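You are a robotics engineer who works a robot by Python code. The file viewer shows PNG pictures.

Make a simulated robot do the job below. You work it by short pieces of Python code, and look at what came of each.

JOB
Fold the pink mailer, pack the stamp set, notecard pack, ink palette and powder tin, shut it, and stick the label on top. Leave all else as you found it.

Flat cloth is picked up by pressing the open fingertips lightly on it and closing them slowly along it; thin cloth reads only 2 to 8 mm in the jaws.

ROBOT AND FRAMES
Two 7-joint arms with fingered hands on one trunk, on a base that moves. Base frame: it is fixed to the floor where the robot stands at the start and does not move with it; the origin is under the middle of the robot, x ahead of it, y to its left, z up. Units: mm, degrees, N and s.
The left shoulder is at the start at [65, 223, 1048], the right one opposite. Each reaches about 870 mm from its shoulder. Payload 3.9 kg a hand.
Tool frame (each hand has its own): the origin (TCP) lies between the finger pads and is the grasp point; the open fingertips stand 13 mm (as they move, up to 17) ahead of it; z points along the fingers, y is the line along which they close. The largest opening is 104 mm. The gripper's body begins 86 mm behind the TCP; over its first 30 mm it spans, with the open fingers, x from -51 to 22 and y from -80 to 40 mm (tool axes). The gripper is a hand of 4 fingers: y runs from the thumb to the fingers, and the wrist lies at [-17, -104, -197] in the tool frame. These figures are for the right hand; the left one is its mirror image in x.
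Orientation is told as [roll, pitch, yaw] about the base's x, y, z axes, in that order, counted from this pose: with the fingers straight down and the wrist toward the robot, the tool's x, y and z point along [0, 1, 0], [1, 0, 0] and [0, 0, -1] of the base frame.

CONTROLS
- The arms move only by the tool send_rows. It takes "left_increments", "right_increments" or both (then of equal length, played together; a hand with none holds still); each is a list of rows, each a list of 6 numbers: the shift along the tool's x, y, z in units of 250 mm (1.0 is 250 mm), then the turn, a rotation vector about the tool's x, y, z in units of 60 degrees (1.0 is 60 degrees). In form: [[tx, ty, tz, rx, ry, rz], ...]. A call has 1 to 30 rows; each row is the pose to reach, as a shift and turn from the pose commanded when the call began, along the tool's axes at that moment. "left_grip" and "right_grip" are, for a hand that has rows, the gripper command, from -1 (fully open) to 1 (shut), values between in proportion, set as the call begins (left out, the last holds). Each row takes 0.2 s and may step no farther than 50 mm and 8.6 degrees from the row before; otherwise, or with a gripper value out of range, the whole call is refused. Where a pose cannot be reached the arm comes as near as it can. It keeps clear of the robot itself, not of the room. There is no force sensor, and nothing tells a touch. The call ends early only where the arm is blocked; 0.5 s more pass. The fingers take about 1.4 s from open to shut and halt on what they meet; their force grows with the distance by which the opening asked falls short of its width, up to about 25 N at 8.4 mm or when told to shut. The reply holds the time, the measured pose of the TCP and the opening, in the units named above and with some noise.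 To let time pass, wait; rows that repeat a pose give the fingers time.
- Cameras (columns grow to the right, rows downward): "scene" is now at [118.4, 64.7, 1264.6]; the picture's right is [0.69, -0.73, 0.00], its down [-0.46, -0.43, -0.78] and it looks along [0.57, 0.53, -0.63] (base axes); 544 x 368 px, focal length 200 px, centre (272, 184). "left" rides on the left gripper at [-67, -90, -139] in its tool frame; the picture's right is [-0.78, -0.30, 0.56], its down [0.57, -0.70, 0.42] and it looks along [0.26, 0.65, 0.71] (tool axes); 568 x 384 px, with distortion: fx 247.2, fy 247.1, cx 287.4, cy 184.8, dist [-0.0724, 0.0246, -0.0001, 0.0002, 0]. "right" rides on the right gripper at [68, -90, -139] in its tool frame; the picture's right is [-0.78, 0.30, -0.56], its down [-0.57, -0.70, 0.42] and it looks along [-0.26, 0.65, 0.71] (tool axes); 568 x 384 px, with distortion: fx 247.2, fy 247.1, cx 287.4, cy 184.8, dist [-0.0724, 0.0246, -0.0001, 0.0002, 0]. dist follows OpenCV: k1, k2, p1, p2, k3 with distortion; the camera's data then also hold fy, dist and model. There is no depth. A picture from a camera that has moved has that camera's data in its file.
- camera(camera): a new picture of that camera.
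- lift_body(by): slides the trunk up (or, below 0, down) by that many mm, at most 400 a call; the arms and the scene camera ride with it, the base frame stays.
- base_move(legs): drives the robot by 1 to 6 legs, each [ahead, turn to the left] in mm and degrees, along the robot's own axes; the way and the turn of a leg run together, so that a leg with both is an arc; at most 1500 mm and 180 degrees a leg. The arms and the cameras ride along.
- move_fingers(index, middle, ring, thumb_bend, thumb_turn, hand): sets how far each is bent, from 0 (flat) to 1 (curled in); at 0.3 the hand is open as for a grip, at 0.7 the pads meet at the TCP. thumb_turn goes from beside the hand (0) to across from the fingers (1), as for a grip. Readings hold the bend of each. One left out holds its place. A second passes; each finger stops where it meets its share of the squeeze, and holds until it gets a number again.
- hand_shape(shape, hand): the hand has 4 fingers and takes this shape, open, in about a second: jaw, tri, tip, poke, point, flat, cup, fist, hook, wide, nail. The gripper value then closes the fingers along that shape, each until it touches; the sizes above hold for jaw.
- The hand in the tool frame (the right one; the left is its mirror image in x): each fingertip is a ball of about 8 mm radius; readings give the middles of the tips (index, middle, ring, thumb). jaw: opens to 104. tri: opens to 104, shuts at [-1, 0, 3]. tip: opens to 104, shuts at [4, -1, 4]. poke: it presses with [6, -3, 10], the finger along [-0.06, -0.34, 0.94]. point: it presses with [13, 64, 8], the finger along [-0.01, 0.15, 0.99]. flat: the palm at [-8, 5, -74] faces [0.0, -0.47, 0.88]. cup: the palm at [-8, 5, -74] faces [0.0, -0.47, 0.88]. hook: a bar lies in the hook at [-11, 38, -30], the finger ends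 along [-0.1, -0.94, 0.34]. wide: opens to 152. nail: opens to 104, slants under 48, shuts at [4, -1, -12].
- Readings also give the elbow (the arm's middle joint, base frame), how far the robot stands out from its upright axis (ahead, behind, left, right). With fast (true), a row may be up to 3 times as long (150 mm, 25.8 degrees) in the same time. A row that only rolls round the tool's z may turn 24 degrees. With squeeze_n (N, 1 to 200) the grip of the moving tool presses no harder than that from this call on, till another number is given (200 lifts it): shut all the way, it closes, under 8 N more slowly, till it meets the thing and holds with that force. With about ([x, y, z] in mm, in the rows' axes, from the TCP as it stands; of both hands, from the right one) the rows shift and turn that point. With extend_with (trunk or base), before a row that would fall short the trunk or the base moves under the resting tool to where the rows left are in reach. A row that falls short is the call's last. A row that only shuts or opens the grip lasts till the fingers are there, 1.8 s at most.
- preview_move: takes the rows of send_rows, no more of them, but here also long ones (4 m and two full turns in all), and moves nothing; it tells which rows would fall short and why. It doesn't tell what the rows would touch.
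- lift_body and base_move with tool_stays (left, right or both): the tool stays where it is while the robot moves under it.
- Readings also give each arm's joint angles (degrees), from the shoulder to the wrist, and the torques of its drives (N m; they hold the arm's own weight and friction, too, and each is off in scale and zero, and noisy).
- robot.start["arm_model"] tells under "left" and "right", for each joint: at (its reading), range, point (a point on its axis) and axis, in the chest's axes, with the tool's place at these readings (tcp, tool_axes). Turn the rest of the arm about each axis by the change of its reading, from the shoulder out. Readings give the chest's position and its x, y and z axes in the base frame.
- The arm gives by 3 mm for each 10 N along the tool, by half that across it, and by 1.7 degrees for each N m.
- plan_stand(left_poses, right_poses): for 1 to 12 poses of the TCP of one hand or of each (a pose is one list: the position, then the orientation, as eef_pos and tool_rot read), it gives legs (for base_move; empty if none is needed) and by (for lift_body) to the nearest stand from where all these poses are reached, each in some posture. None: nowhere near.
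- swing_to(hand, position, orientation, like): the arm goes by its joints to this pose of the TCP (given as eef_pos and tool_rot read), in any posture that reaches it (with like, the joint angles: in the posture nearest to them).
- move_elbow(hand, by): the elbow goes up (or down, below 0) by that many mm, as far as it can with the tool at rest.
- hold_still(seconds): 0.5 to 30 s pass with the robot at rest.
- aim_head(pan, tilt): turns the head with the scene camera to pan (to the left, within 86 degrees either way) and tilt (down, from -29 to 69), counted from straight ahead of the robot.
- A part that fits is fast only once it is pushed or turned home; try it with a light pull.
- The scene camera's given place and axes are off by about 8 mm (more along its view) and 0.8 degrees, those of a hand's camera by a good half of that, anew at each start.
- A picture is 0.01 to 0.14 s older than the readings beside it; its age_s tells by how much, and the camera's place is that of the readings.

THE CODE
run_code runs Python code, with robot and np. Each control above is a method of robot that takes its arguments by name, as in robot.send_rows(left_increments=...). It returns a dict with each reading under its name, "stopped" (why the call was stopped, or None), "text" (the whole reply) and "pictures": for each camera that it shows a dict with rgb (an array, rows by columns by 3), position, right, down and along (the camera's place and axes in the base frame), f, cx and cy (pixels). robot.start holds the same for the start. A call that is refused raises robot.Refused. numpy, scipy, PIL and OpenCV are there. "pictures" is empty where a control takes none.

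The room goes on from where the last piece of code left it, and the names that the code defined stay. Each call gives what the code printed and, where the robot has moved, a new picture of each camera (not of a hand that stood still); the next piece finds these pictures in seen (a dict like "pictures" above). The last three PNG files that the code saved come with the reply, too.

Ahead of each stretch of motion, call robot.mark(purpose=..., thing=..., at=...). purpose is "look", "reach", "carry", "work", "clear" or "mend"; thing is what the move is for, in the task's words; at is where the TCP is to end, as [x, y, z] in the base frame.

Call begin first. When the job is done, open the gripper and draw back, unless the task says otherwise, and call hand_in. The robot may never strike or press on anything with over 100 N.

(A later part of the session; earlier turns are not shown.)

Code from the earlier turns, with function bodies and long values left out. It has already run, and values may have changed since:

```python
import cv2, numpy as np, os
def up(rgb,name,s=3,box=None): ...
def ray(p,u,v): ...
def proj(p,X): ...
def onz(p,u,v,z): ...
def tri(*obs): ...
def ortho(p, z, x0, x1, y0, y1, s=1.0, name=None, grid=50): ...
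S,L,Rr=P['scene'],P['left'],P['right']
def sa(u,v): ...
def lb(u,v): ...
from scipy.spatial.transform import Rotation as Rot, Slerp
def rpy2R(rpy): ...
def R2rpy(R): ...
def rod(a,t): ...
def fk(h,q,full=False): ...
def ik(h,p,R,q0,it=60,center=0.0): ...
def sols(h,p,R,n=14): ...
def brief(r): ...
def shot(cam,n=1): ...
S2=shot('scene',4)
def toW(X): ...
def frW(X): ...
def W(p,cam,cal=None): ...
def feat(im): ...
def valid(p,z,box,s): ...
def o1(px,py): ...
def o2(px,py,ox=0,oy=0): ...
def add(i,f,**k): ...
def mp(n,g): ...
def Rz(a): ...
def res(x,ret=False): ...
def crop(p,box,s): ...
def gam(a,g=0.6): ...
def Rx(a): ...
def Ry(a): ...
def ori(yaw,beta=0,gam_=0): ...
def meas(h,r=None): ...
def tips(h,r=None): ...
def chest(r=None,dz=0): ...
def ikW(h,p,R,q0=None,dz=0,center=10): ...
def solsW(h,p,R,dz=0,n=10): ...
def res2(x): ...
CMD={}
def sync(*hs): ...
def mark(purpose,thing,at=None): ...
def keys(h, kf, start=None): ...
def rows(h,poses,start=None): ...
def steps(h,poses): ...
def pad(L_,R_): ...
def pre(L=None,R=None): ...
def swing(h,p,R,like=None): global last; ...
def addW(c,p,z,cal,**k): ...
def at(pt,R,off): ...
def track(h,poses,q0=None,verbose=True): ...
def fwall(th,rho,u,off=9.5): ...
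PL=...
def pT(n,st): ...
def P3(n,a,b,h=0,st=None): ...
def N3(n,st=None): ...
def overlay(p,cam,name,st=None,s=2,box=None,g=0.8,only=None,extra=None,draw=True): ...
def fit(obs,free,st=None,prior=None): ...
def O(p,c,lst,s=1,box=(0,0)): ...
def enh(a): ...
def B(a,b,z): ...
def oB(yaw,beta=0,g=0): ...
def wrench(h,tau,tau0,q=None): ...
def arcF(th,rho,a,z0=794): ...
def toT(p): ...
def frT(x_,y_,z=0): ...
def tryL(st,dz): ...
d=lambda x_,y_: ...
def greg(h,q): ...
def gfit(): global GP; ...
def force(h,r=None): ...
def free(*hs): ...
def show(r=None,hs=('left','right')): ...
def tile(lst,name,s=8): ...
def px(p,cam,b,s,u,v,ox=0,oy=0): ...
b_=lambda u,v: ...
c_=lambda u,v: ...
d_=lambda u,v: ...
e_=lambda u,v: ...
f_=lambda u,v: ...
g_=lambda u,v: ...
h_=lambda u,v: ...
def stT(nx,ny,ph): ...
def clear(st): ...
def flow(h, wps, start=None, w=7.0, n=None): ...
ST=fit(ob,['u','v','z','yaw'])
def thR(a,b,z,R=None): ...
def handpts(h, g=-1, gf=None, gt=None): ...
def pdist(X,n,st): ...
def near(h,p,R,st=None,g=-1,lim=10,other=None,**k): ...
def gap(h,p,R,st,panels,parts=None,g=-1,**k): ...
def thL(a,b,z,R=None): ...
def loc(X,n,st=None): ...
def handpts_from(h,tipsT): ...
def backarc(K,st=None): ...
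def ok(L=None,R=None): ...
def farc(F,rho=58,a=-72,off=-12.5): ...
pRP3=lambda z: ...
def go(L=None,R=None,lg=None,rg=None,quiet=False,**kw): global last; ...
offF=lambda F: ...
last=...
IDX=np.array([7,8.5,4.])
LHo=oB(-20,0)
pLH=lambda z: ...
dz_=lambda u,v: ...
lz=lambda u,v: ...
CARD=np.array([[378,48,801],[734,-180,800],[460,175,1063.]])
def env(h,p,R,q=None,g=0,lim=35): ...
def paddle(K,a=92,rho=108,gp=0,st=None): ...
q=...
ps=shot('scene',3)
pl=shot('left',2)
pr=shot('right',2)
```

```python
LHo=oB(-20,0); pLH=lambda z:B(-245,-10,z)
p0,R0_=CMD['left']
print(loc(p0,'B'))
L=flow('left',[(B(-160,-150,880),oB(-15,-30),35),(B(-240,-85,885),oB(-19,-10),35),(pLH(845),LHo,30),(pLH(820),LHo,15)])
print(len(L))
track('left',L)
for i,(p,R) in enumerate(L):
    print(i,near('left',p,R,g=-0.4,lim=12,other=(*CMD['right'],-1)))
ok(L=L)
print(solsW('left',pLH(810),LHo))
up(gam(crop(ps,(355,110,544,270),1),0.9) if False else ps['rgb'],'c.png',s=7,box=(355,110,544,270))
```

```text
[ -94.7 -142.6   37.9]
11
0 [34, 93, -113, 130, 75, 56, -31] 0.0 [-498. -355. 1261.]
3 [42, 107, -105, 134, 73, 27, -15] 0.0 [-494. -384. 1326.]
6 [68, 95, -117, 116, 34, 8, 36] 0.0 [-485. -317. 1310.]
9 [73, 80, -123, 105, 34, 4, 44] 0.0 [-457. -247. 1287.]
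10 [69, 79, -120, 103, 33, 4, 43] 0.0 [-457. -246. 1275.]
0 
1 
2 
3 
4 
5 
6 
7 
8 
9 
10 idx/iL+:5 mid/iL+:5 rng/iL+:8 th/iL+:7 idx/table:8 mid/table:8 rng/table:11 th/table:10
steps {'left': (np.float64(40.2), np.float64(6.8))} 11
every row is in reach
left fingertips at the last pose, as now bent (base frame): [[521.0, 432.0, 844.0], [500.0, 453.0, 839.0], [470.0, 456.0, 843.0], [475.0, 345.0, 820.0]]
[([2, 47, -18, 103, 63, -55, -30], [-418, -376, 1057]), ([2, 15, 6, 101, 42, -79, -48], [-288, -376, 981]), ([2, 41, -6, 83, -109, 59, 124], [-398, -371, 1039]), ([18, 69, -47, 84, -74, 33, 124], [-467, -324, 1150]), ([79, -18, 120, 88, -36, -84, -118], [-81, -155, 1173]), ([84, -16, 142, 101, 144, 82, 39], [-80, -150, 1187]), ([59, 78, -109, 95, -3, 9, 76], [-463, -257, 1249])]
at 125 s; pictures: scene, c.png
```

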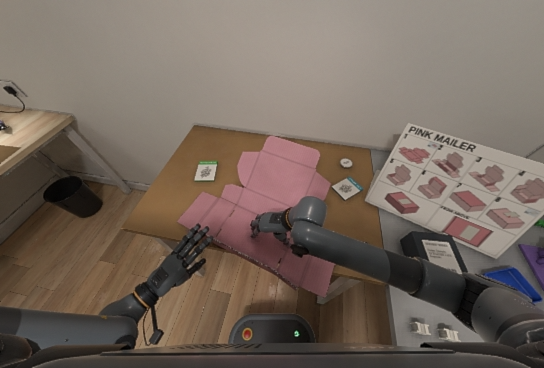

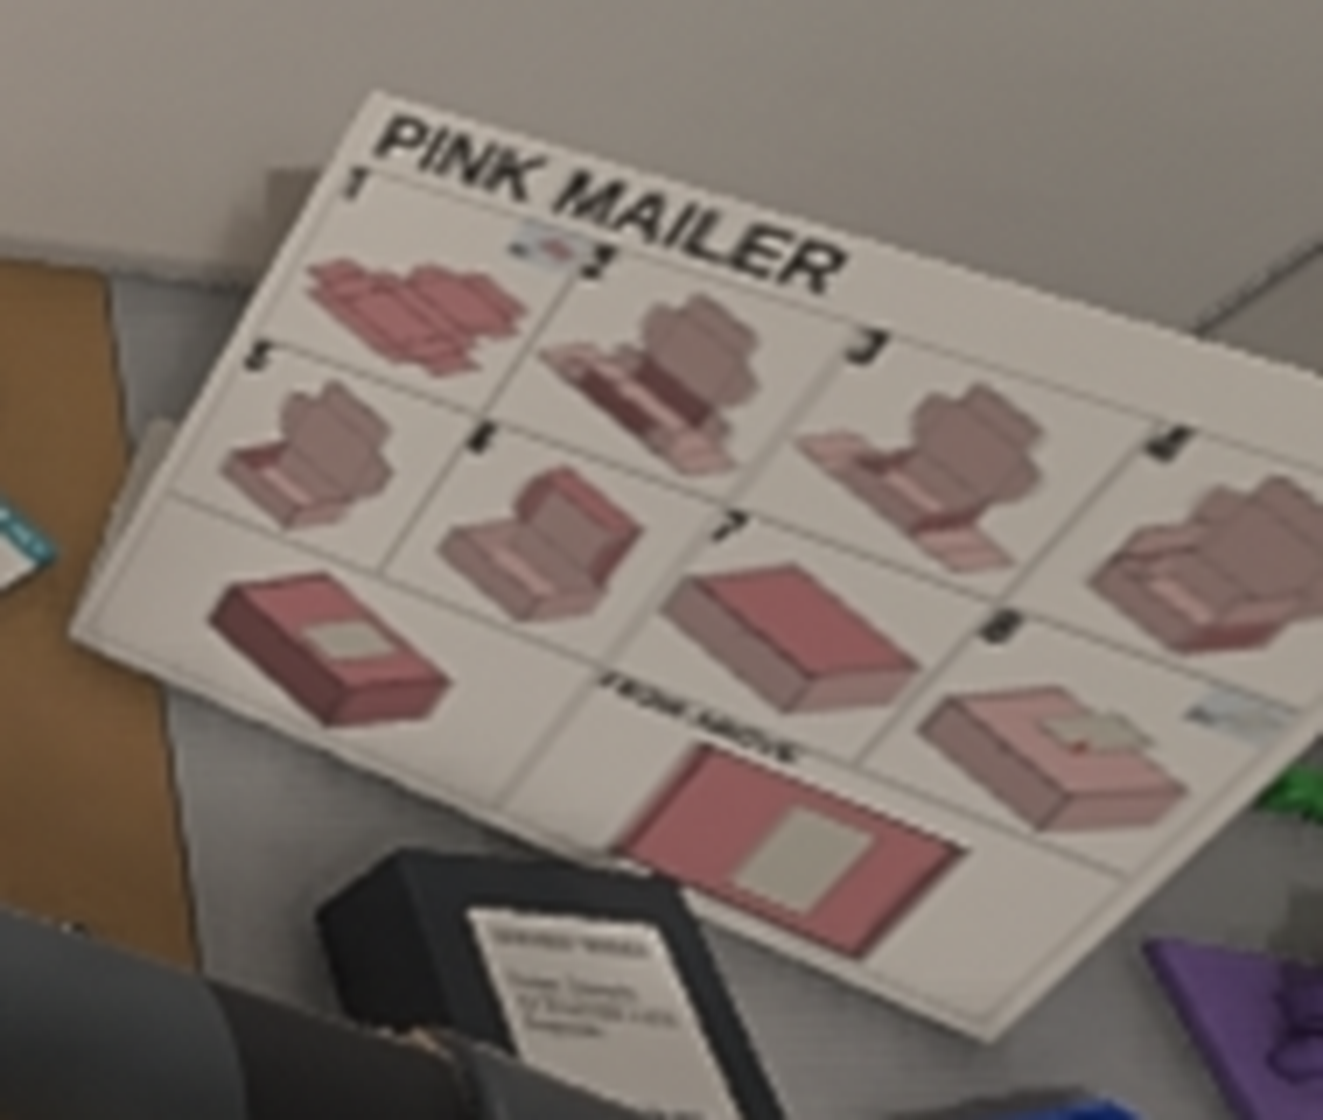

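```python
mark('reach','left flap of the mailer (hold it down)',pLH(809))
L=flow('left',[(B(-160,-150,880),oB(-15,-30),35),(B(-240,-85,885),oB(-19,-10),35),(pLH(845),LHo,30),(pLH(820),LHo,14),(pLH(809),LHo,5)])
if ok(L=L): go(L=L,lg=-0.4)
print(tips('left'))
```

```text
steps {'left': (np.float64(40.2), np.float64(6.8))} 14
every row is in reach
left fingertips at the last pose, as now bent (base frame): [[521.0, 432.0, 834.0], [500.0, 453.0, 828.0], [471.0, 456.0, 832.0], [475.0, 345.0, 809.0]]
t 128.3 stopped: None
  left [-266.6   25.8  815.6] err [1.4 0.2 6.6] [ 0.3 -0.4  0.2] w 71.0 q [67, 78, -117, 104, 44, 2, 33] F [ -0.3  -0.2 -12.7]
[[-227.21   47.57  811.8 ]
 [-242.72   63.48  813.06]
 [-257.02   79.68  815.52]
 [-300.54   -5.53  812.4 ]]
at 128 s; pictures: scene, left
```

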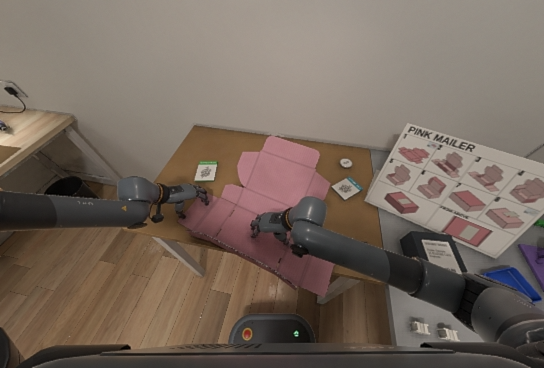

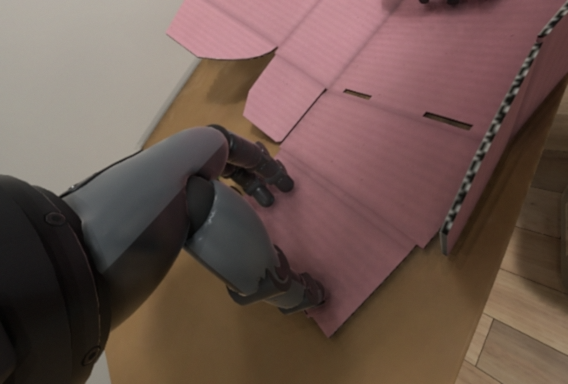

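```python
seq=[(35,205,12),(35,170,12),(35,140,12),(42,110,4),(50,92,0)]
for K,a,gp in seq:
    p,R=paddle(K,a,np.interp(K,[35,60],[125,105]),gp); print(K,a,p.round(),loc(p,'B').round(),Rot.from_matrix(CMD['right'][1].T@R).magnitude()*57.3)
pA,RA=paddle(35,205,125,12)
pr0,Rr0=CMD['right']
Rm=Slerp([0,1],Rot.from_matrix([Rr0,RA]))
Rr=flow('right',[(pr0+[8,-3,35],Rm(0.05).as_matrix(),20),(B(190,45,880),Rm(0.45).as_matrix(),35),(B(235,135,872),Rm(0.85).as_matrix(),30),(pA+B(12,0,0)-B(0,0,0),RA,25)])
q=np.array(last['right_joint angles'])
for i,(p,R) in enumerate(Rr):
    q=track('right',[(p,R)],q,verbose=False)
    print(i,p.round(),q.round().astype(int).tolist(),near('right',p,R,g=min(1,-1+i*0.3),lim=15),env('right',p,R,q,g=1))
```

```text
35 205 [236.  -4. 850.] [216. 197.  47.] 63.21040100404968
35 170 [205.  12. 850.] [181. 197.  47.] 63.21040100404968
35 140 [178.  26. 850.] [151. 197.  47.] 63.21040100404968
42 110 [144.  26. 866.] [120. 180.  63.] 58.810745889899195
50 92 [120.  19. 877.] [102. 163.  74.] 54.26082447018781
0 [ 17. -96. 832.] [19, 41, -59, 120, 38, -58, -1] idx/B+:15 mid/B+:14 
1 [ 23. -98. 847.] [19, 43, -57, 123, 41, -58, 0]  
2 [  41. -103.  859.] [16, 47, -52, 126, 48, -56, 0]  
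3 [  74. -113.  869.] [12, 54, -46, 129, 58, -53, -2]  
4 [ 112. -122.  877.] [7, 62, -39, 131, 72, -49, -7]  
5 [ 143. -127.  880.] [3, 67, -33, 129, 86, -46, -14]  
6 [ 168. -120.  879.] [1, 68, -29, 124, 98, -47, -20]  
7 [ 191. -105.  878.] [1, 66, -26, 117, 108, -51, -25]  
8 [211. -86. 875.] [3, 63, -24, 108, 114, -56, -28]  
9 [225. -68. 872.] [5, 60, -22, 100, 118, -61, -28]  
10 [235. -50. 867.] [8, 57, -22, 93, 120, -65, -29]  
11 [243. -30. 859.] [12, 53, -22, 84, 120, -68, -30]  
12 [247.  -9. 850.] [16, 49, -23, 75, 120, -71, -31]  fore/card:26
at 128 s; pictures: none, as the robot has not moved
```

```python
ITEMS={'stamp':(np.array([(262,115),(301,53),(385,102),(345,168)],float),810),'note':(np.array([(-295,162),(-214,162),(-214,272),(-295,272)],float),812),
       'pal':(np.array([(228,-106),(223,-153),(323,-160),(329,-114)],float),814),'tin':(np.array([(350+26*np.cos(t),246+26*np.sin(t)) for t in np.linspace(0,6.28,9)[:-1]]),815)}
import cv2
def itm(h,p,R,g=-1,lim=20,**k):
    N,Pn,Rd=handpts(h,g,**k); X=p+Pn@R.T; out=[]
    for n,(poly,zt) in ITEMS.items():
        c=poly.astype(np.float32).reshape(-1,1,2)
        d=np.array([np.hypot(max(0,-cv2.pointPolygonTest(c,(float(x[0]),float(x[1])),True)),max(0,x[2]-zt)) for x in X])-Rd
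        if d.min()<lim: out.append(f'{N[d.argmin()]}/{n}:{d.min():.0f}')
    return ' '.join(out)
rho=lambda K:np.interp(K,[35,60],[125,105])
wp=[(pr0+[8,-3,35],Rm(0.05).as_matrix(),20),(B(190,45,880),Rm(0.45).as_matrix(),35),(B(232,135,872),Rm(0.85).as_matrix(),30),(pA+B(8,0,0)-B(0,0,0),RA,25),(*paddle(35,170,125,12),22),(*paddle(35,140,125,12),15)]
Rr=flow('right',wp)
q=np.array(last['right_joint angles'])
for i,(p,R) in enumerate(Rr):
    q=track('right',[(p,R)],q,verbose=False)
    print(i,p.round(),near('right',p,R,g=min(1,-1+i*0.3),lim=15),env('right',p,R,q,g=1),itm('right',p,R,g=1))
for K in range(50,151,20): print(K,near('left',*meas('left'),st=dict(ST,K=K,D=4,dL=8),g=-0.4,lim=30).replace('/iL','/..'))
ok(R=Rr)
```

```text
0 [ 17. -96. 832.] idx/B+:15 mid/B+:14  
1 [ 23. -98. 847.]   
2 [  41. -103.  859.]   
3 [  74. -113.  869.]   
4 [ 112. -122.  877.]   
5 [ 143. -127.  880.]   
6 [ 167. -120.  879.]   
7 [ 189. -105.  878.]   
8 [208. -85. 875.]   
9 [222. -66. 872.]   
10 [232. -46. 865.]   
11 [240. -25. 855.]   
12 [243.  -7. 850.]  fore/card:26 
13 [227.   4. 850.]  fore/card:25 
14 [205.  12. 850.] idx/dR-:11 idxP/dR-:7 palm/dR-:12 fore/card:30 
15 [193.  19. 850.] idx/dR-:11 idxP/dR-:6 palm/dR-:8 fore/card:31 
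16 [184.  23. 850.] idx/dR-:10 idxP/dR-:5 palm/dR-:5 th/dR-:12 thP/dR-:9 fore/card:31 
17 [178.  26. 850.] idx/dR-:10 idxP/dR-:5 palm/dR-:4 th/dR-:10 thP/dR-:6 thM/dR-:12 fore/card:32 
50 idx/oL+:19 idx/sL+:12 idx/..+:1 mid/..+:1 rng/..+:4 th/..+:3 thP/..+:21 idx/table:4 mid/table:4 rng/table:7 th/table:6 thP/table:24
70 idx/oL+:19 idx/sL+:12 idx/..+:1 mid/..+:1 rng/..+:4 th/..+:3 thP/..+:21 idx/table:4 mid/table:4 rng/table:7 th/table:6 thP/table:24
90 idx/oL+:19 idx/sL+:12 idx/..+:1 mid/..+:1 rng/..+:4 th/..+:3 thP/..+:21 idx/table:4 mid/table:4 rng/table:7 th/table:6 thP/table:24
110 idx/eKL+:24 idxP/eKL+:24 idx/oL+:19 idx/sL+:12 idx/..+:1 mid/..+:1 rng/..+:4 th/..+:3 thP/..+:21 idx/table:4 mid/table:4 rng/table:7 th/table:6 thP/table:24
130 idx/eKL+:16 idxP/eKL+:16 idx/oL+:19 idx/sL+:12 idx/..+:1 mid/..+:1 rng/..+:4 th/..+:3 thP/..+:21 idx/table:4 mid/table:4 rng/table:7 th/table:6 thP/table:24
150 idx/eKL-:16 idxP/eKL-:22 idx/oL+:19 idx/sL+:12 idx/..+:1 mid/..+:1 rng/..+:4 th/..+:3 thP/..+:21 idx/table:4 mid/table:4 rng/table:7 th/table:6 thP/table:24
steps {'right': (np.float64(39.8), np.float64(6.3))} 18
every row is in reach
right fingertips at the last pose, as now bent (base frame): [[819.0, 559.0, 863.0], [822.0, 572.0, 844.0], [830.0, 587.0, 826.0], [926.0, 507.0, 844.0]]
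at 128 s; pictures: scene
```

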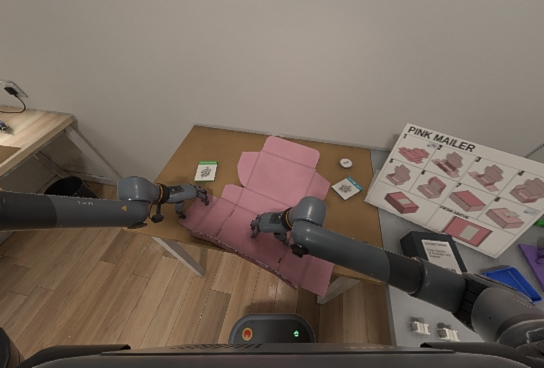

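```python
mark('reach','back of the mailer lid (to fold the back wall)',Rr[-1][0])
go(R=Rr[:11],rg=0.95)
q=np.array(last['right_joint angles']); worst=[]
for p,R in Rr[11:]:
    q=track('right',[(p,R)],q,verbose=False); worst.append(env('right',p,R,q,g=1,lim=60))
print(worst)
```

```text
t 131.7 stopped: None
  right [231.6 -45.4 864.3] err [-0.4  0.7 -0.6] [ 0.2 -0.3  0. ] w 49.1 q [10, 56, -23, 92, 119, -65, -29] F [-0.   0.6 -0.4]
['fore/card:47 fore/disp:50', 'fore/card:26 fore/disp:47', 'fore/card:25 fore/disp:51', 'fore/card:30 fore/disp:53', 'fore/card:31 fore/disp:56', 'fore/card:31 fore/disp:60', 'fore/card:32']
at 132 s; pictures: scene, right
```

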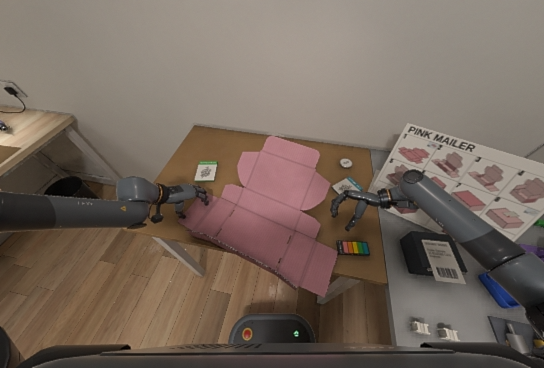

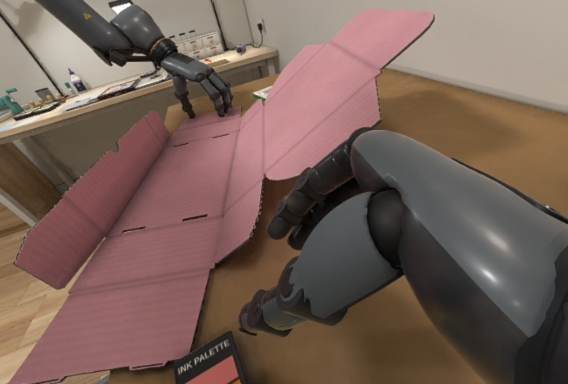

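```python
r=robot.camera(camera='right'); print(r['text'][:1500])
ps=shot('scene',3); pr=shot('right',2)
overlay(ps,'scene','s.png',s=4,box=(150,110,440,310))
overlay(pr,'right','r.png',s=2)
```

```text
taken
at 133 s; pictures: s.png, r.png
```

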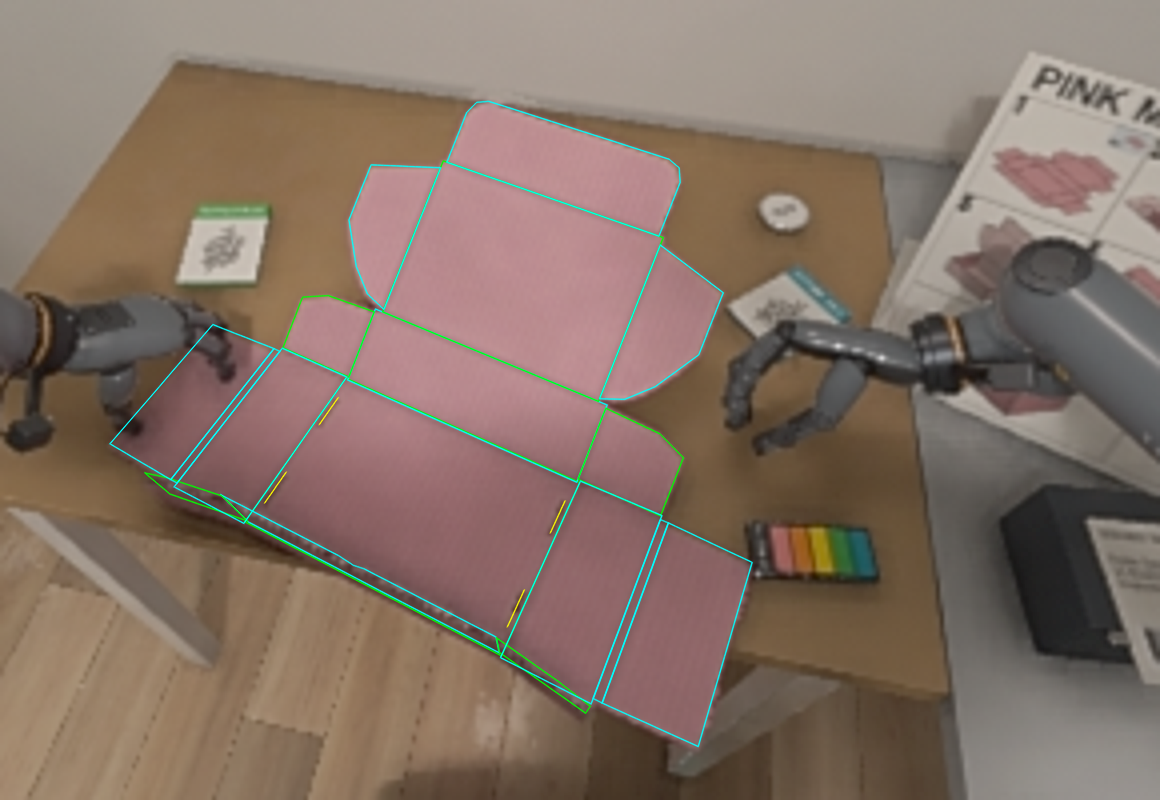

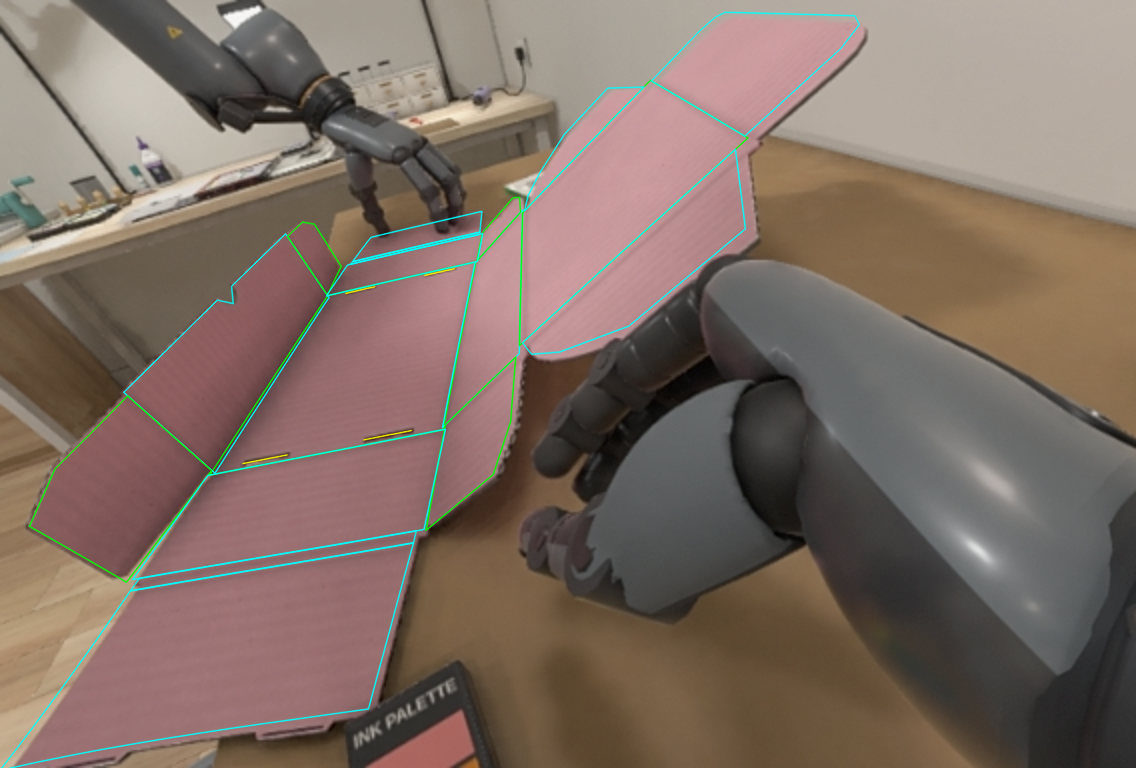

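```python
for n in ['K','D','T','dR','eKR','iR','oR','sR','F','eFR']: print(n,np.round(PL[n] if not isinstance(PL[n],dict) else PL[n],1).tolist() if not isinstance(PL[n],(tuple,dict)) else PL[n])
up(pr['rgb'],'r.png',s=5,box=(230,0,450,200))
```

```text
K [[-117.5, 79.0], [117.5, 79.0], [117.5, 151.5], [-117.5, 151.5]]
D [[-109.5, 151.5], [109.5, 151.5], [109.5, 306.0], [-109.5, 306.0]]
T [[-105.5, 306.0], [105.5, 306.0], [105.5, 357.0], [100.0, 369.0], [89.0, 373.5], [-89.0, 373.5], [-100.0, 369.0], [-105.5, 357.0]]
dR [[109.5, 154.0], [130.0, 162.0], [150.0, 182.0], [174.0, 221.0], [174.0, 278.0], [109.5, 299.0]]
eKR [[117.5, 82.0], [193.0, 82.0], [193.0, 135.0], [168.0, 146.0], [117.5, 148.5]]
iR [[201.0, -76.5], [272.5, -73.3], [272.5, 73.3], [201.0, 76.5]]
oR [[120.0, -80.5], [194.0, -80.5], [194.0, 80.5], [120.0, 80.5]]
sR [[194.0, -76.5], [201.0, -76.5], [201.0, 76.5], [194.0, 76.5]]
F [[-117.5, -79.0], [117.5, -79.0], [117.5, -151.3], [11.0, -151.3], [0.0, -141.7], [-11.0, -151.3], [-117.5, -151.3]]
eFR [[117.5, -82.0], [193.0, -82.0], [193.0, -135.0], [168.0, -146.0], [117.5, -148.5]]
at 133 s; pictures: r.png
```

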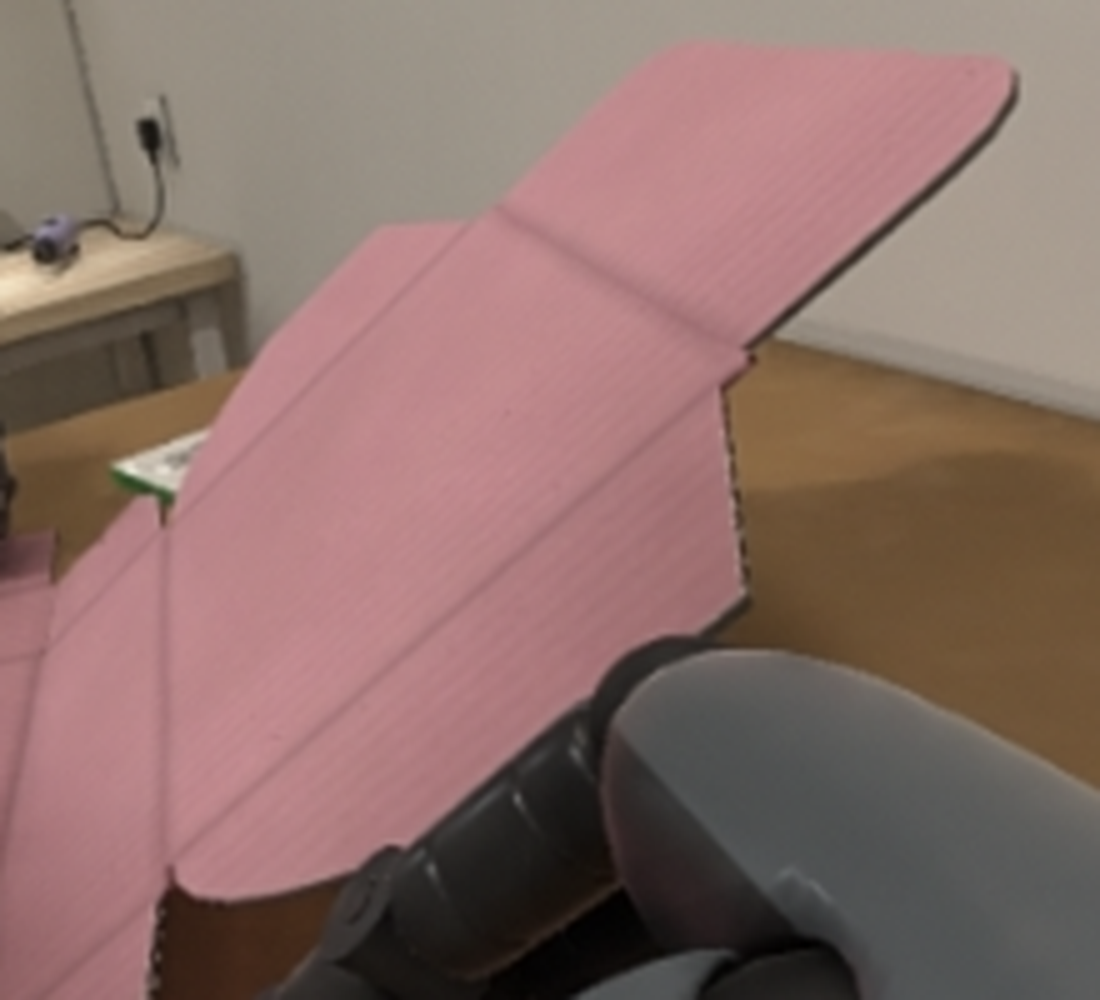

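```python
obs=O(pr,'right',[('D',(109.5,306),(750,350)),('dR',(109.5,299),(720,385)),('dR',(174,278),(738,595)),('dL',(-174,278),(380,228)),('D',(-109.5,306),(495,208)),('dR',(109.5,154),(172,866)),('T',(100,369),(1012,66))],s=5,box=(230,0))
obs+=O(pr,'right',[('B',(115,-42),(265,460)),('B',(115,42),(388,436)),('B',(-115,-42),(360,290)),('B',(-115,42),(440,272))],s=2)
st=fit(obs,['u','v','yaw','K','D','dR','dL','T'],prior={'u':(-46.1,2),'v':(-78.7,2),'yaw':(-27.5,0.7),'D':(-1.5,1),'T':(0,2)})
for K,a,gp in seq[:3]:
    p,R=paddle(35,a,125,gp+3); print(p.round(),near('right',p,R,st=st,g=0.95,lim=15),itm('right',p,R,g=1,lim=25))
```

```text
{'u': (-43.8, 0.8), 'v': (-77.9, 0.6), 'yaw': (-27.6, 0.2), 'K': (33.6, 0.7), 'D': (-0.7, 1.0), 'dR': (1.4, 1.1), 'dL': (7.5, 1.9), 'T': (2.9, 1.3)} res [-1.5, 1.8, -1.8, 0.4, 0.9, -0.7, 0.3, -0.2, -1.2, 0.0, -0.6, -0.4, 0.9, 0.0, 0.4, 0.1, 0.5, 0.2, 0.5, 0.0, 0.4, -0.0, 1.2, 0.4, -0.1, 0.8, 1.4]
[237.  -2. 848.]  
[206.  14. 848.] idx/dR-:10 idxP/dR-:5 palm/dR-:9 
[179.  28. 848.] idx/dR-:9 idxP/dR-:3 palm/dR-:2 th/dR-:9 thP/dR-:4 thM/dR-:10
at 133 s; pictures: none, as the robot has not moved
```

```python
ST=dict(st,u=-44.8,v=-78.2)
rho=lambda K:np.interp(K,[35,60],[125,115])
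wp=[(paddle(35,205,125,16)[0]+B(6,0,0)-B(0,0,0),RA,22),(*paddle(35,170,125,16),22),(*paddle(35,140,125,15),16),(*paddle(42,110,rho(42),4),17),(*paddle(50,92,rho(50),0),15)]
Rr=flow('right',wp); n1=len(Rr)
Rr+=[paddle(K,92,rho(K),0) for K in np.arange(56,99,6)]
q=np.array(last['right_joint angles'])
for i,(p,R) in enumerate(Rr):
    q=track('right',[(p,R)],q,verbose=False); print(i,p.round(),q.round().astype(int).tolist(),env('right',p,R,q,g=1),itm('right',p,R,g=1))
L=keys('left',[(4,pLH(804)+B(-1.3,0,0)-B(0,0,0),CMD['left'][1])])
L=keys('left',[(4,CMD['left'][0]+[0,0,-5],CMD['left'][1])])
if ok(L=L,R=Rr):
    mark('reach','back of the mailer lid (to fold the back wall)',Rr[6][0])
    go(L=L,R=Rr[:7],rg=0.95,squeeze_n=200)
    mark('work','fold the back wall of the mailer',Rr[-1][0])
    go(R=Rr[7:]); show(hs=('left',))
```

```text
0 [240. -30. 856.] [12, 53, -23, 85, 119, -68, -30]  
1 [243. -17. 849.] [15, 50, -23, 79, 119, -70, -31] fore/card:35 
2 [244.  -4. 847.] [17, 48, -22, 74, 119, -72, -31] fore/card:22 
3 [229.   6. 847.] [19, 46, -23, 73, 118, -71, -30] fore/card:21 
4 [207.  15. 847.] [20, 44, -24, 74, 116, -69, -28] fore/card:25 
5 [193.  23. 847.] [21, 42, -25, 73, 115, -68, -27] fore/card:26 
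6 [181.  28. 848.] [22, 41, -25, 73, 113, -67, -26] fore/card:29 
7 [169.  28. 852.] [21, 40, -25, 76, 112, -66, -26]  
8 [158.  28. 860.] [20, 40, -24, 79, 111, -64, -26]  
9 [146.  28. 868.] [19, 40, -24, 83, 110, -62, -26]  
10 [135.  26. 875.] [18, 40, -23, 86, 109, -61, -28]  
11 [123.  23. 882.] [16, 40, -23, 89, 108, -59, -30]  
12 [118.  14. 888.] [13, 40, -22, 94, 107, -58, -34]  
13 [113.   5. 894.] [10, 40, -21, 99, 106, -56, -37]  
14 [108.  -4. 901.] [8, 41, -20, 104, 104, -53, -41]  
15 [103. -14. 906.] [5, 41, -19, 108, 102, -52, -44]  
16 [ 97. -24. 910.] [3, 42, -19, 112, 100, -50, -48]  
17 [ 91. -34. 913.] [0, 42, -20, 116, 97, -49, -52]  
18 [ 86. -45. 915.] [-2, 43, -20, 120, 94, -47, -55]  
19 [ 80. -56. 916.] [-5, 43, -21, 125, 89, -43, -57]  
steps {'left': (np.float64(1.2), np.float64(0.0)), 'right': (np.float64(23.7), np.float64(6.3))} 20
every row is in reach
left fingertips at the last pose, as now bent (base frame): [[496.0, 387.0, 799.0], [477.0, 398.0, 799.0], [456.0, 404.0, 803.0], [452.0, 310.0, 800.0]]
right fingertips at the last pose, as now bent (base frame): [[809.0, 414.0, 917.0], [808.0, 433.0, 918.0], [808.0, 452.0, 922.0], [830.0, 424.0, 904.0]]
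t 135.2 stopped: None
  left [-264.9   25.8  815. ] err [ 3.2  0.1 11. ] [ 0.2 -0.4  0.4] w 73.1 q [68, 78, -118, 104, 44, 2, 33] F [  2.    0.5 -25.6]
  right [181.5  27.3 846.1] err [ 0.8 -0.6 -1.5] [0.2 0.2 0.1] w 2.9 q [24, 43, -28, 73, 117, -66, -27] F [0.6 0.2 0.1]
t 139.0 stopped: None
  right [ 80.2 -57.7 916.5] err [ 0.1 -2.1  0.9] [0.3 0.  0.1] w 2.9 q [-1, 51, -26, 125, 94, -36, -57] F [-0.5 -2.5  1. ]
t 139.0 stopped: None
  left [-264.6   25.9  814.7] err [ 3.5  0.3 10.7] [ 0.3 -0.5  0.4] w 72.0 q [68, 78, -118, 104, 44, 2, 33] F [  0.9  -0.3 -23.3]
at 139 s; pictures: scene, right
```

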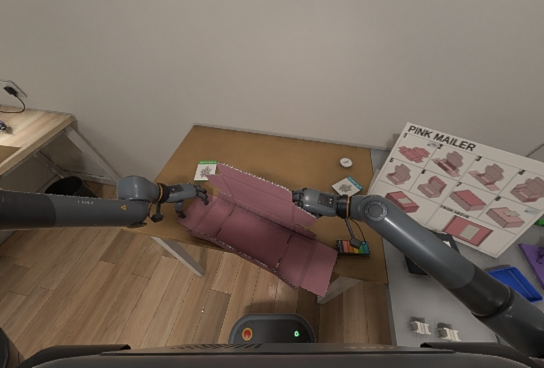

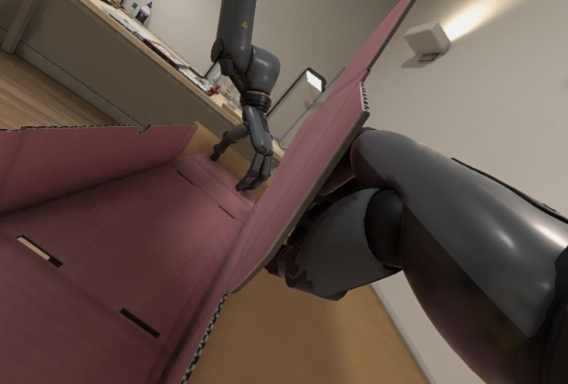

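```python
ps=shot('scene',3); pr=shot('right',2); pl=shot('left',2)
st=dict(ST,K=98,D=4)
overlay(ps,'scene','s.png',st=st,s=4,box=(150,110,440,310))
overlay(pr,'right','r.png',st=st,s=2)
overlay(pl,'left','l.png',st=st,s=2)
```

```text
at 139 s; pictures: s.png, r.png, l.png
```

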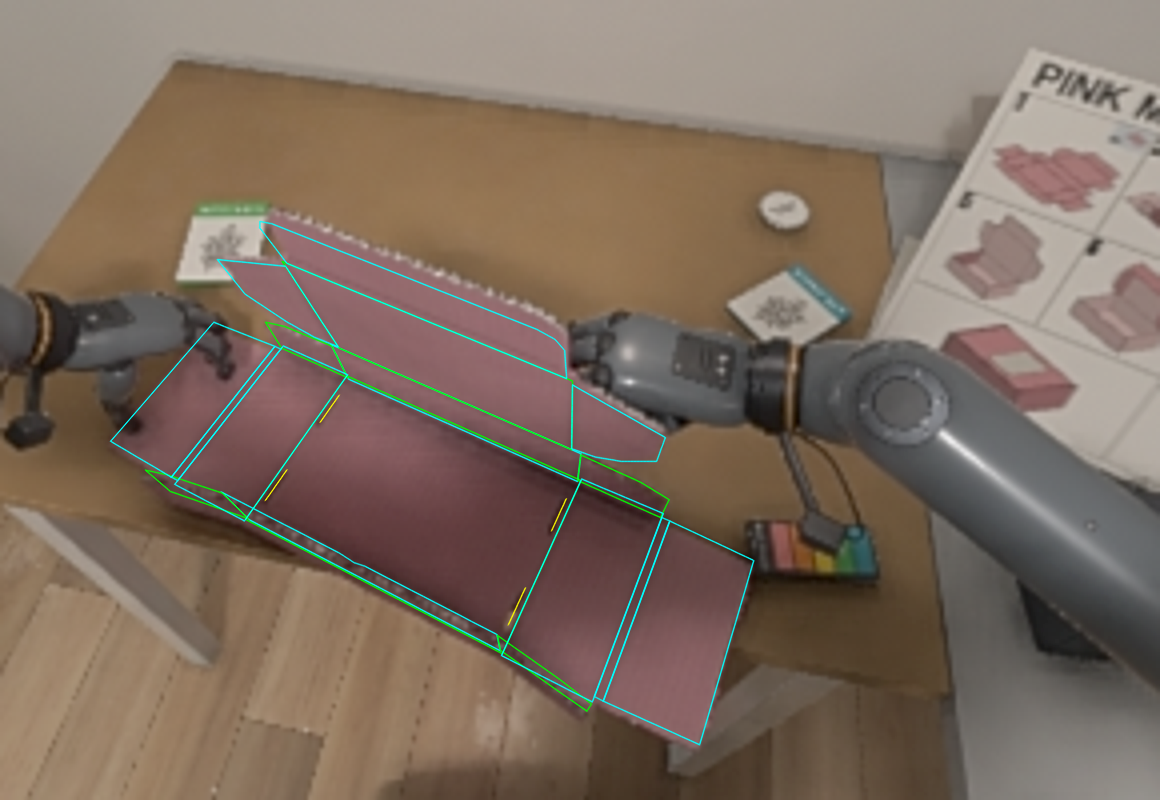

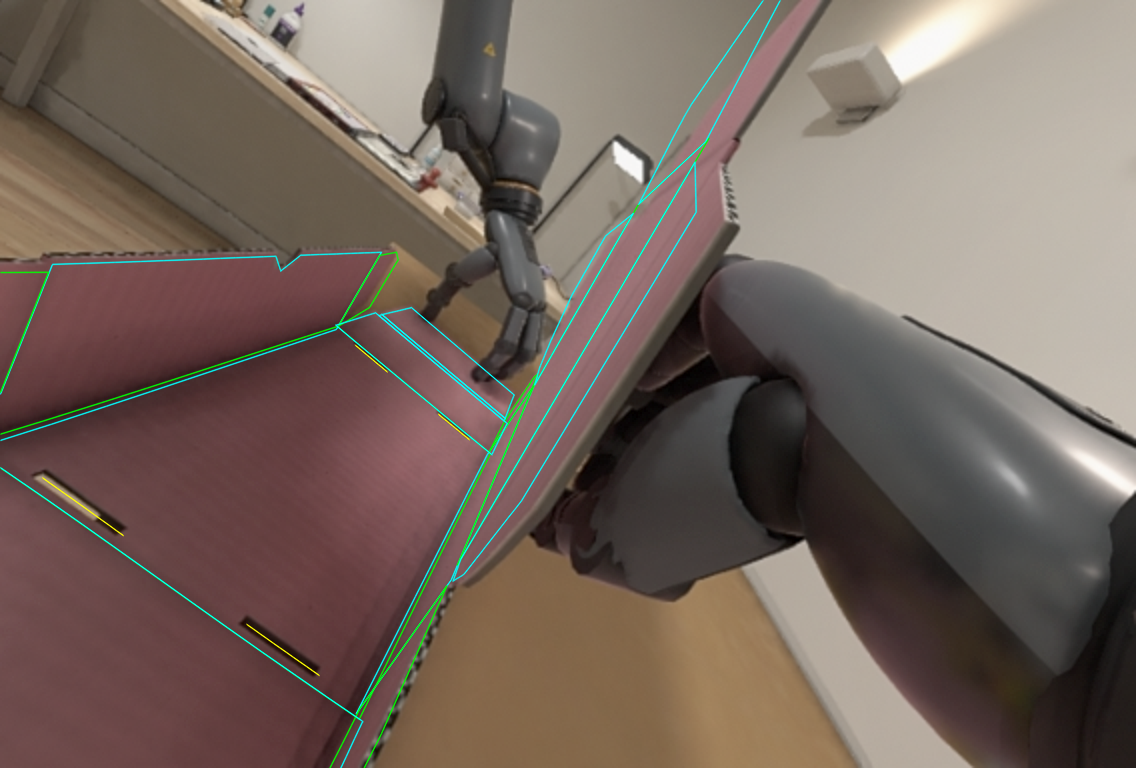

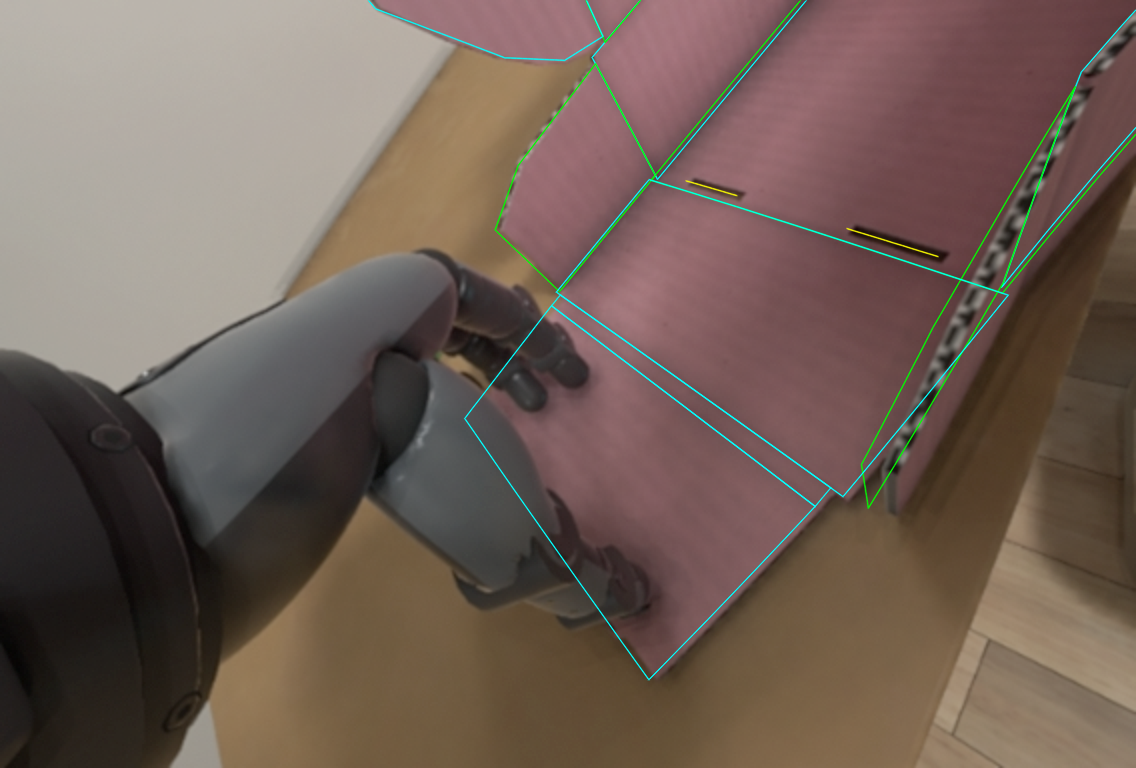

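```python
Rr=[paddle(K,92,115,0) for K in [104,111,118,125,131,136,140]]
for (p,R),K in zip(Rr,[104,111,118,125,131,136,140]): print(K,near('right',p,R,st=dict(ST,K=K,D=2),g=0.95,lim=6))
track('right',Rr)
if ok(R=Rr):
    mark('work','fold the back wall of the mailer',Rr[-1][0]); go(R=Rr); show(hs=('left',))
ps=shot('scene',2); pr=shot('right',1); pl=shot('left',1)
st=dict(ST,K=140,D=2)
overlay(ps,'scene','s.png',st=st,s=4,box=(150,110,440,310))
overlay(pr,'right','r.png',st=st,s=2)
overlay(pl,'left','l.png',st=st,s=2)
```

```text
104 idx/D-:-2 idxP/D-:1 idxP/dR-:4 th/dR-:6 thP/dR-:5 thM/dR-:5
111 idx/D-:-2 idxP/D-:1 idxP/dR-:4 th/dR-:6 thP/dR-:5 thM/dR-:5
118 idx/D-:-2 idxP/D-:1 idxP/dR-:4 th/dR-:6 thP/dR-:5 thM/dR-:5
125 idx/D-:-2 idxP/D-:1 th/D-:6 idxP/dR-:4 th/dR-:6 thP/dR-:5 thM/dR-:5
131 idx/D-:-2 idxP/D-:1 th/D-:6 idxP/dR-:4 th/dR-:6 thP/dR-:5 thM/dR-:5
136 idx/D-:-2 idxP/D-:1 th/D-:6 idxP/dR-:4 th/dR-:6 thP/dR-:5 thM/dR-:5
140 idx/D-:-2 idxP/D-:1 th/D-:6 idxP/dR-:4 th/dR-:6 thP/dR-:5 thM/dR-:5
0 [-4, 51, -28, 129, 87, -32, -58] 0.0 [ 453. -423. 1065.]
3 [-14, 50, -36, 136, 62, -22, -66] 0.0 [ 444. -472. 1060.]
6 [-21, 46, -41, 135, 46, -16, -76] 0.0 [ 423. -511. 1051.]
steps {'right': (np.float64(13.9), np.float64(6.9))} 7
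every row is in reach
right fingertips at the last pose, as now bent (base frame): [[805.0, 339.0, 880.0], [803.0, 353.0, 893.0], [804.0, 364.0, 909.0], [820.0, 353.0, 879.0]]
t 140.9 stopped: None
  right [  43.6 -123.   885.2] err [-1.2 -0.2  0.2] [ 0.4 -0.  -0.1] w 3.5 q [-21, 45, -41, 136, 46, -17, -77] F [-0.6 -3.7 -2.6]
t 140.9 stopped: None
  left [-264.3   26.   814.8] err [ 3.7  0.4 10.8] [ 0.3 -0.4  0.4] w 73.6 q [68, 78, -118, 104, 44, 2, 33] F [  0.7  -0.3 -23.5]
at 141 s; pictures: scene, right, s.png, r.png, l.png
```

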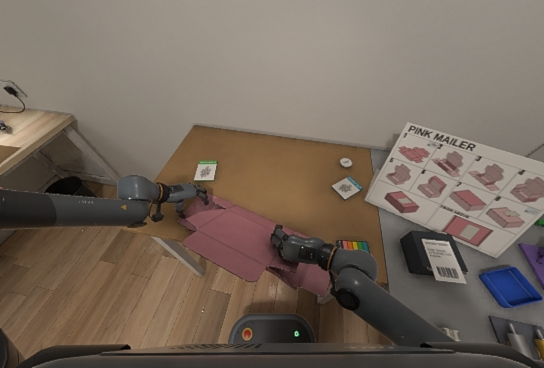

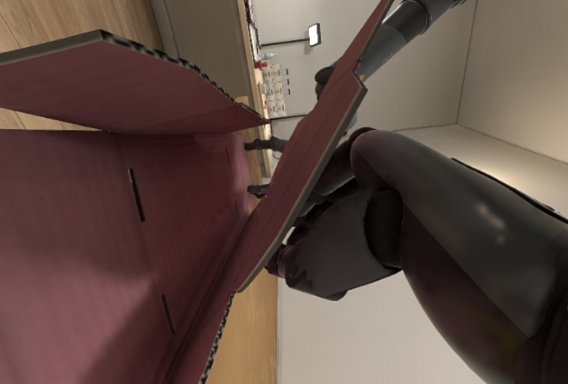

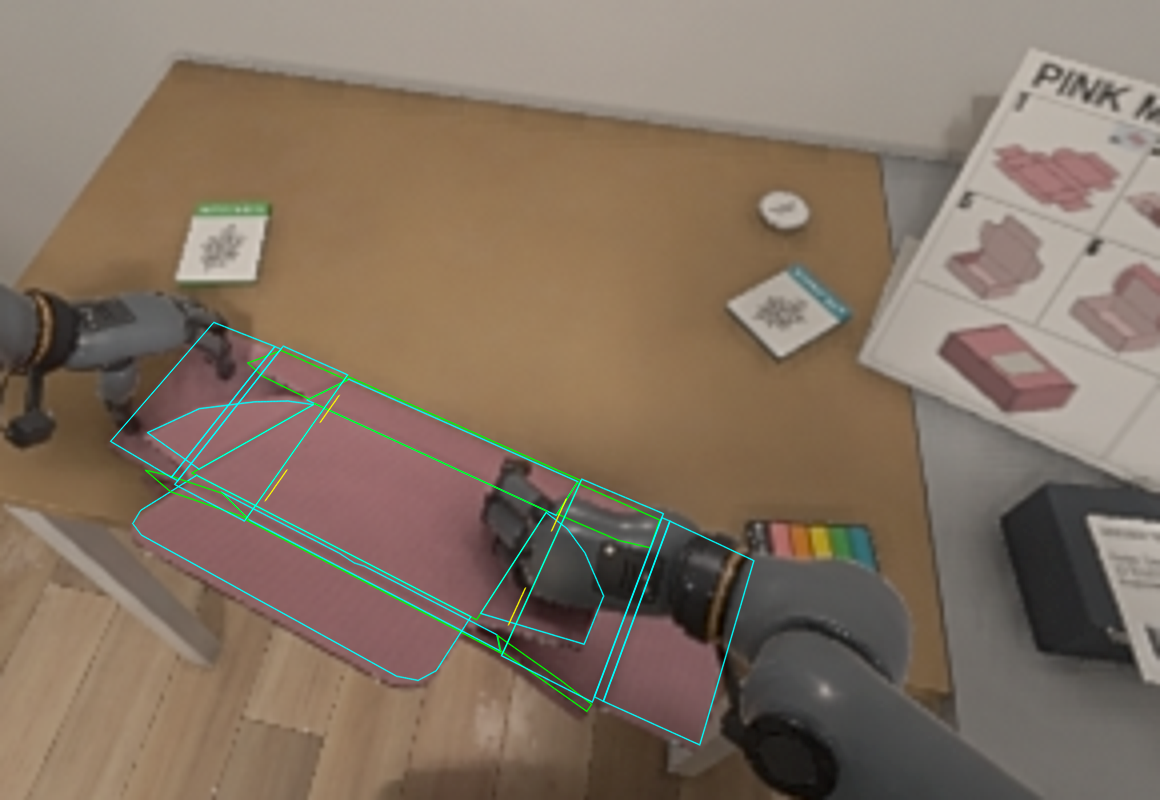

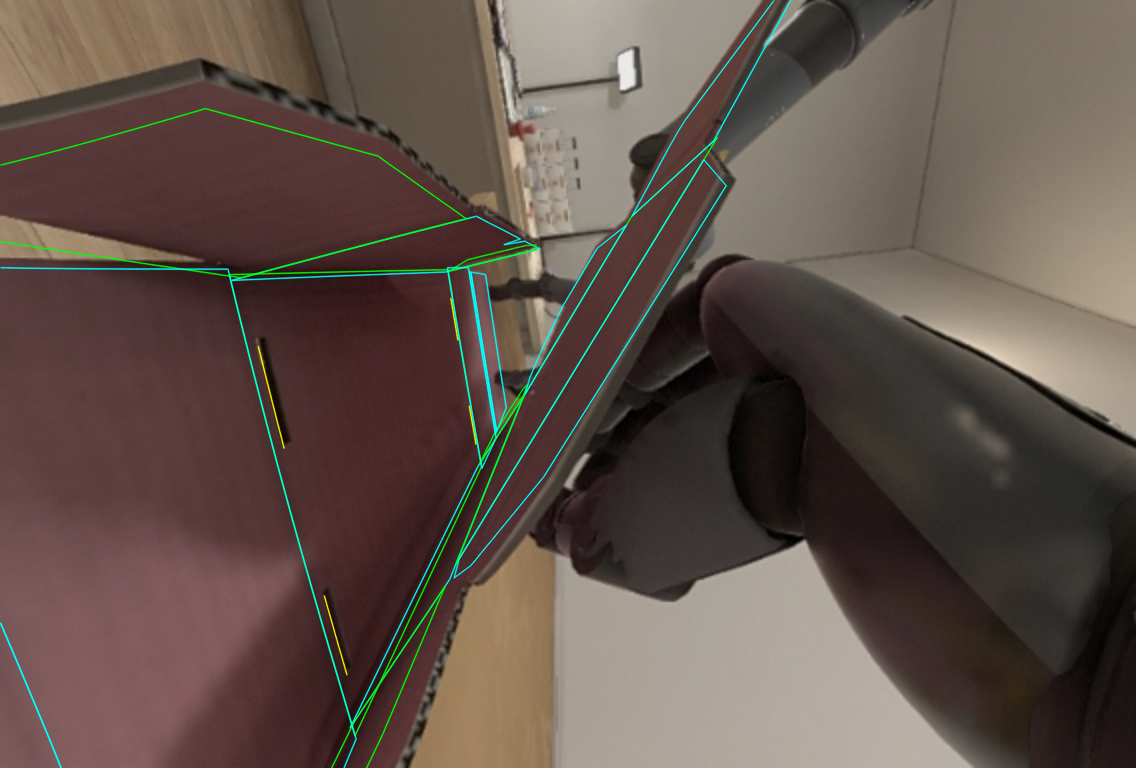

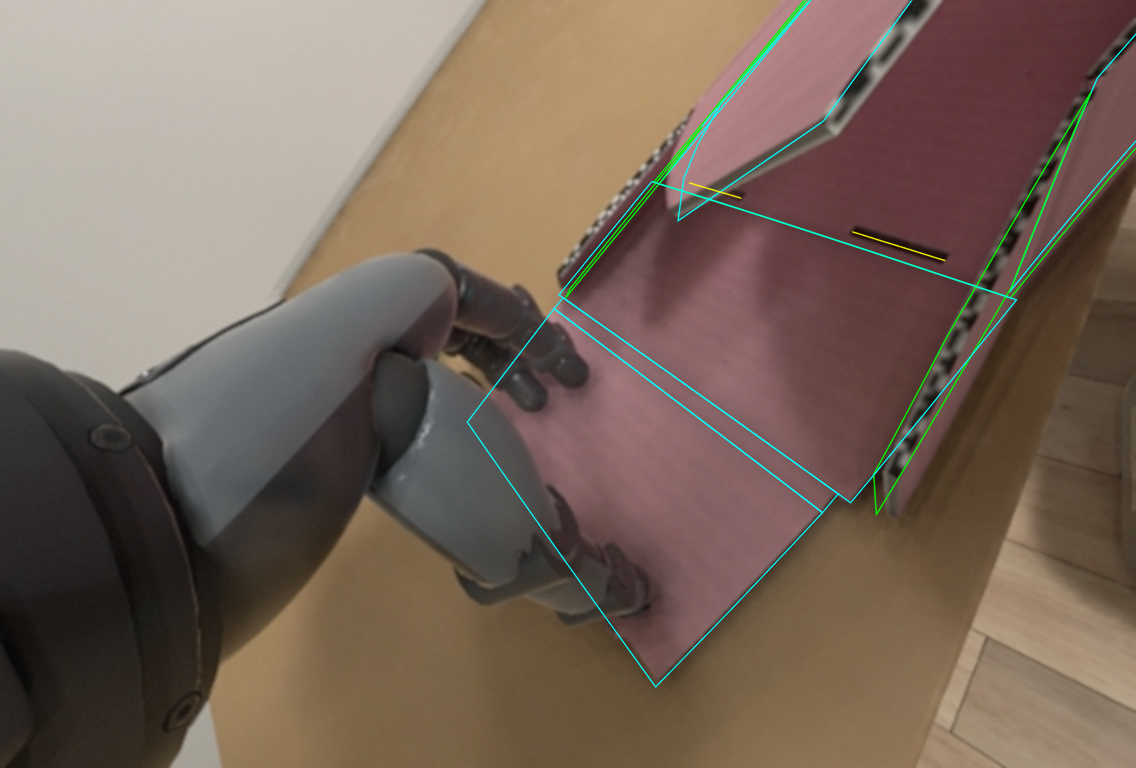

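```python
Rr=[paddle(K,92,115,0) for K in [143,146]]
go(R=Rr)
last=robot.hold_still(seconds=8); show()
pr=shot('right',1); pl=shot('left',1)
st=dict(ST,K=146,D=2)
overlay(pr,'right','r.png',st=st,s=2)
overlay(pl,'left','l.png',st=st,s=2)
```

```text
t 141.8 stopped: None
  right [  40.4 -129.2  879.2] err [-0.6  1.   2.7] [ 0.6  0.  -0.2] w 2.3 q [-24, 43, -43, 134, 40, -14, -82] F [-0.5 -4.5 -6.2]
t 149.9 stopped: None
  left [-263.8   25.8  815. ] err [ 4.2  0.2 11. ] [ 0.4 -0.3  0.5] w 73.3 q [68, 78, -118, 104, 44, 2, 33] F [ -0.4  -0.9 -23. ]
  right [  40.  -129.7  877.1] err [-1.   0.5  0.6] [ 0.5  0.  -0.3] w 2.8 q [-24, 43, -43, 134, 40, -14, -82] F [-0.6 -2.6 -3.3]
at 150 s; pictures: scene, right, r.png, l.png
```

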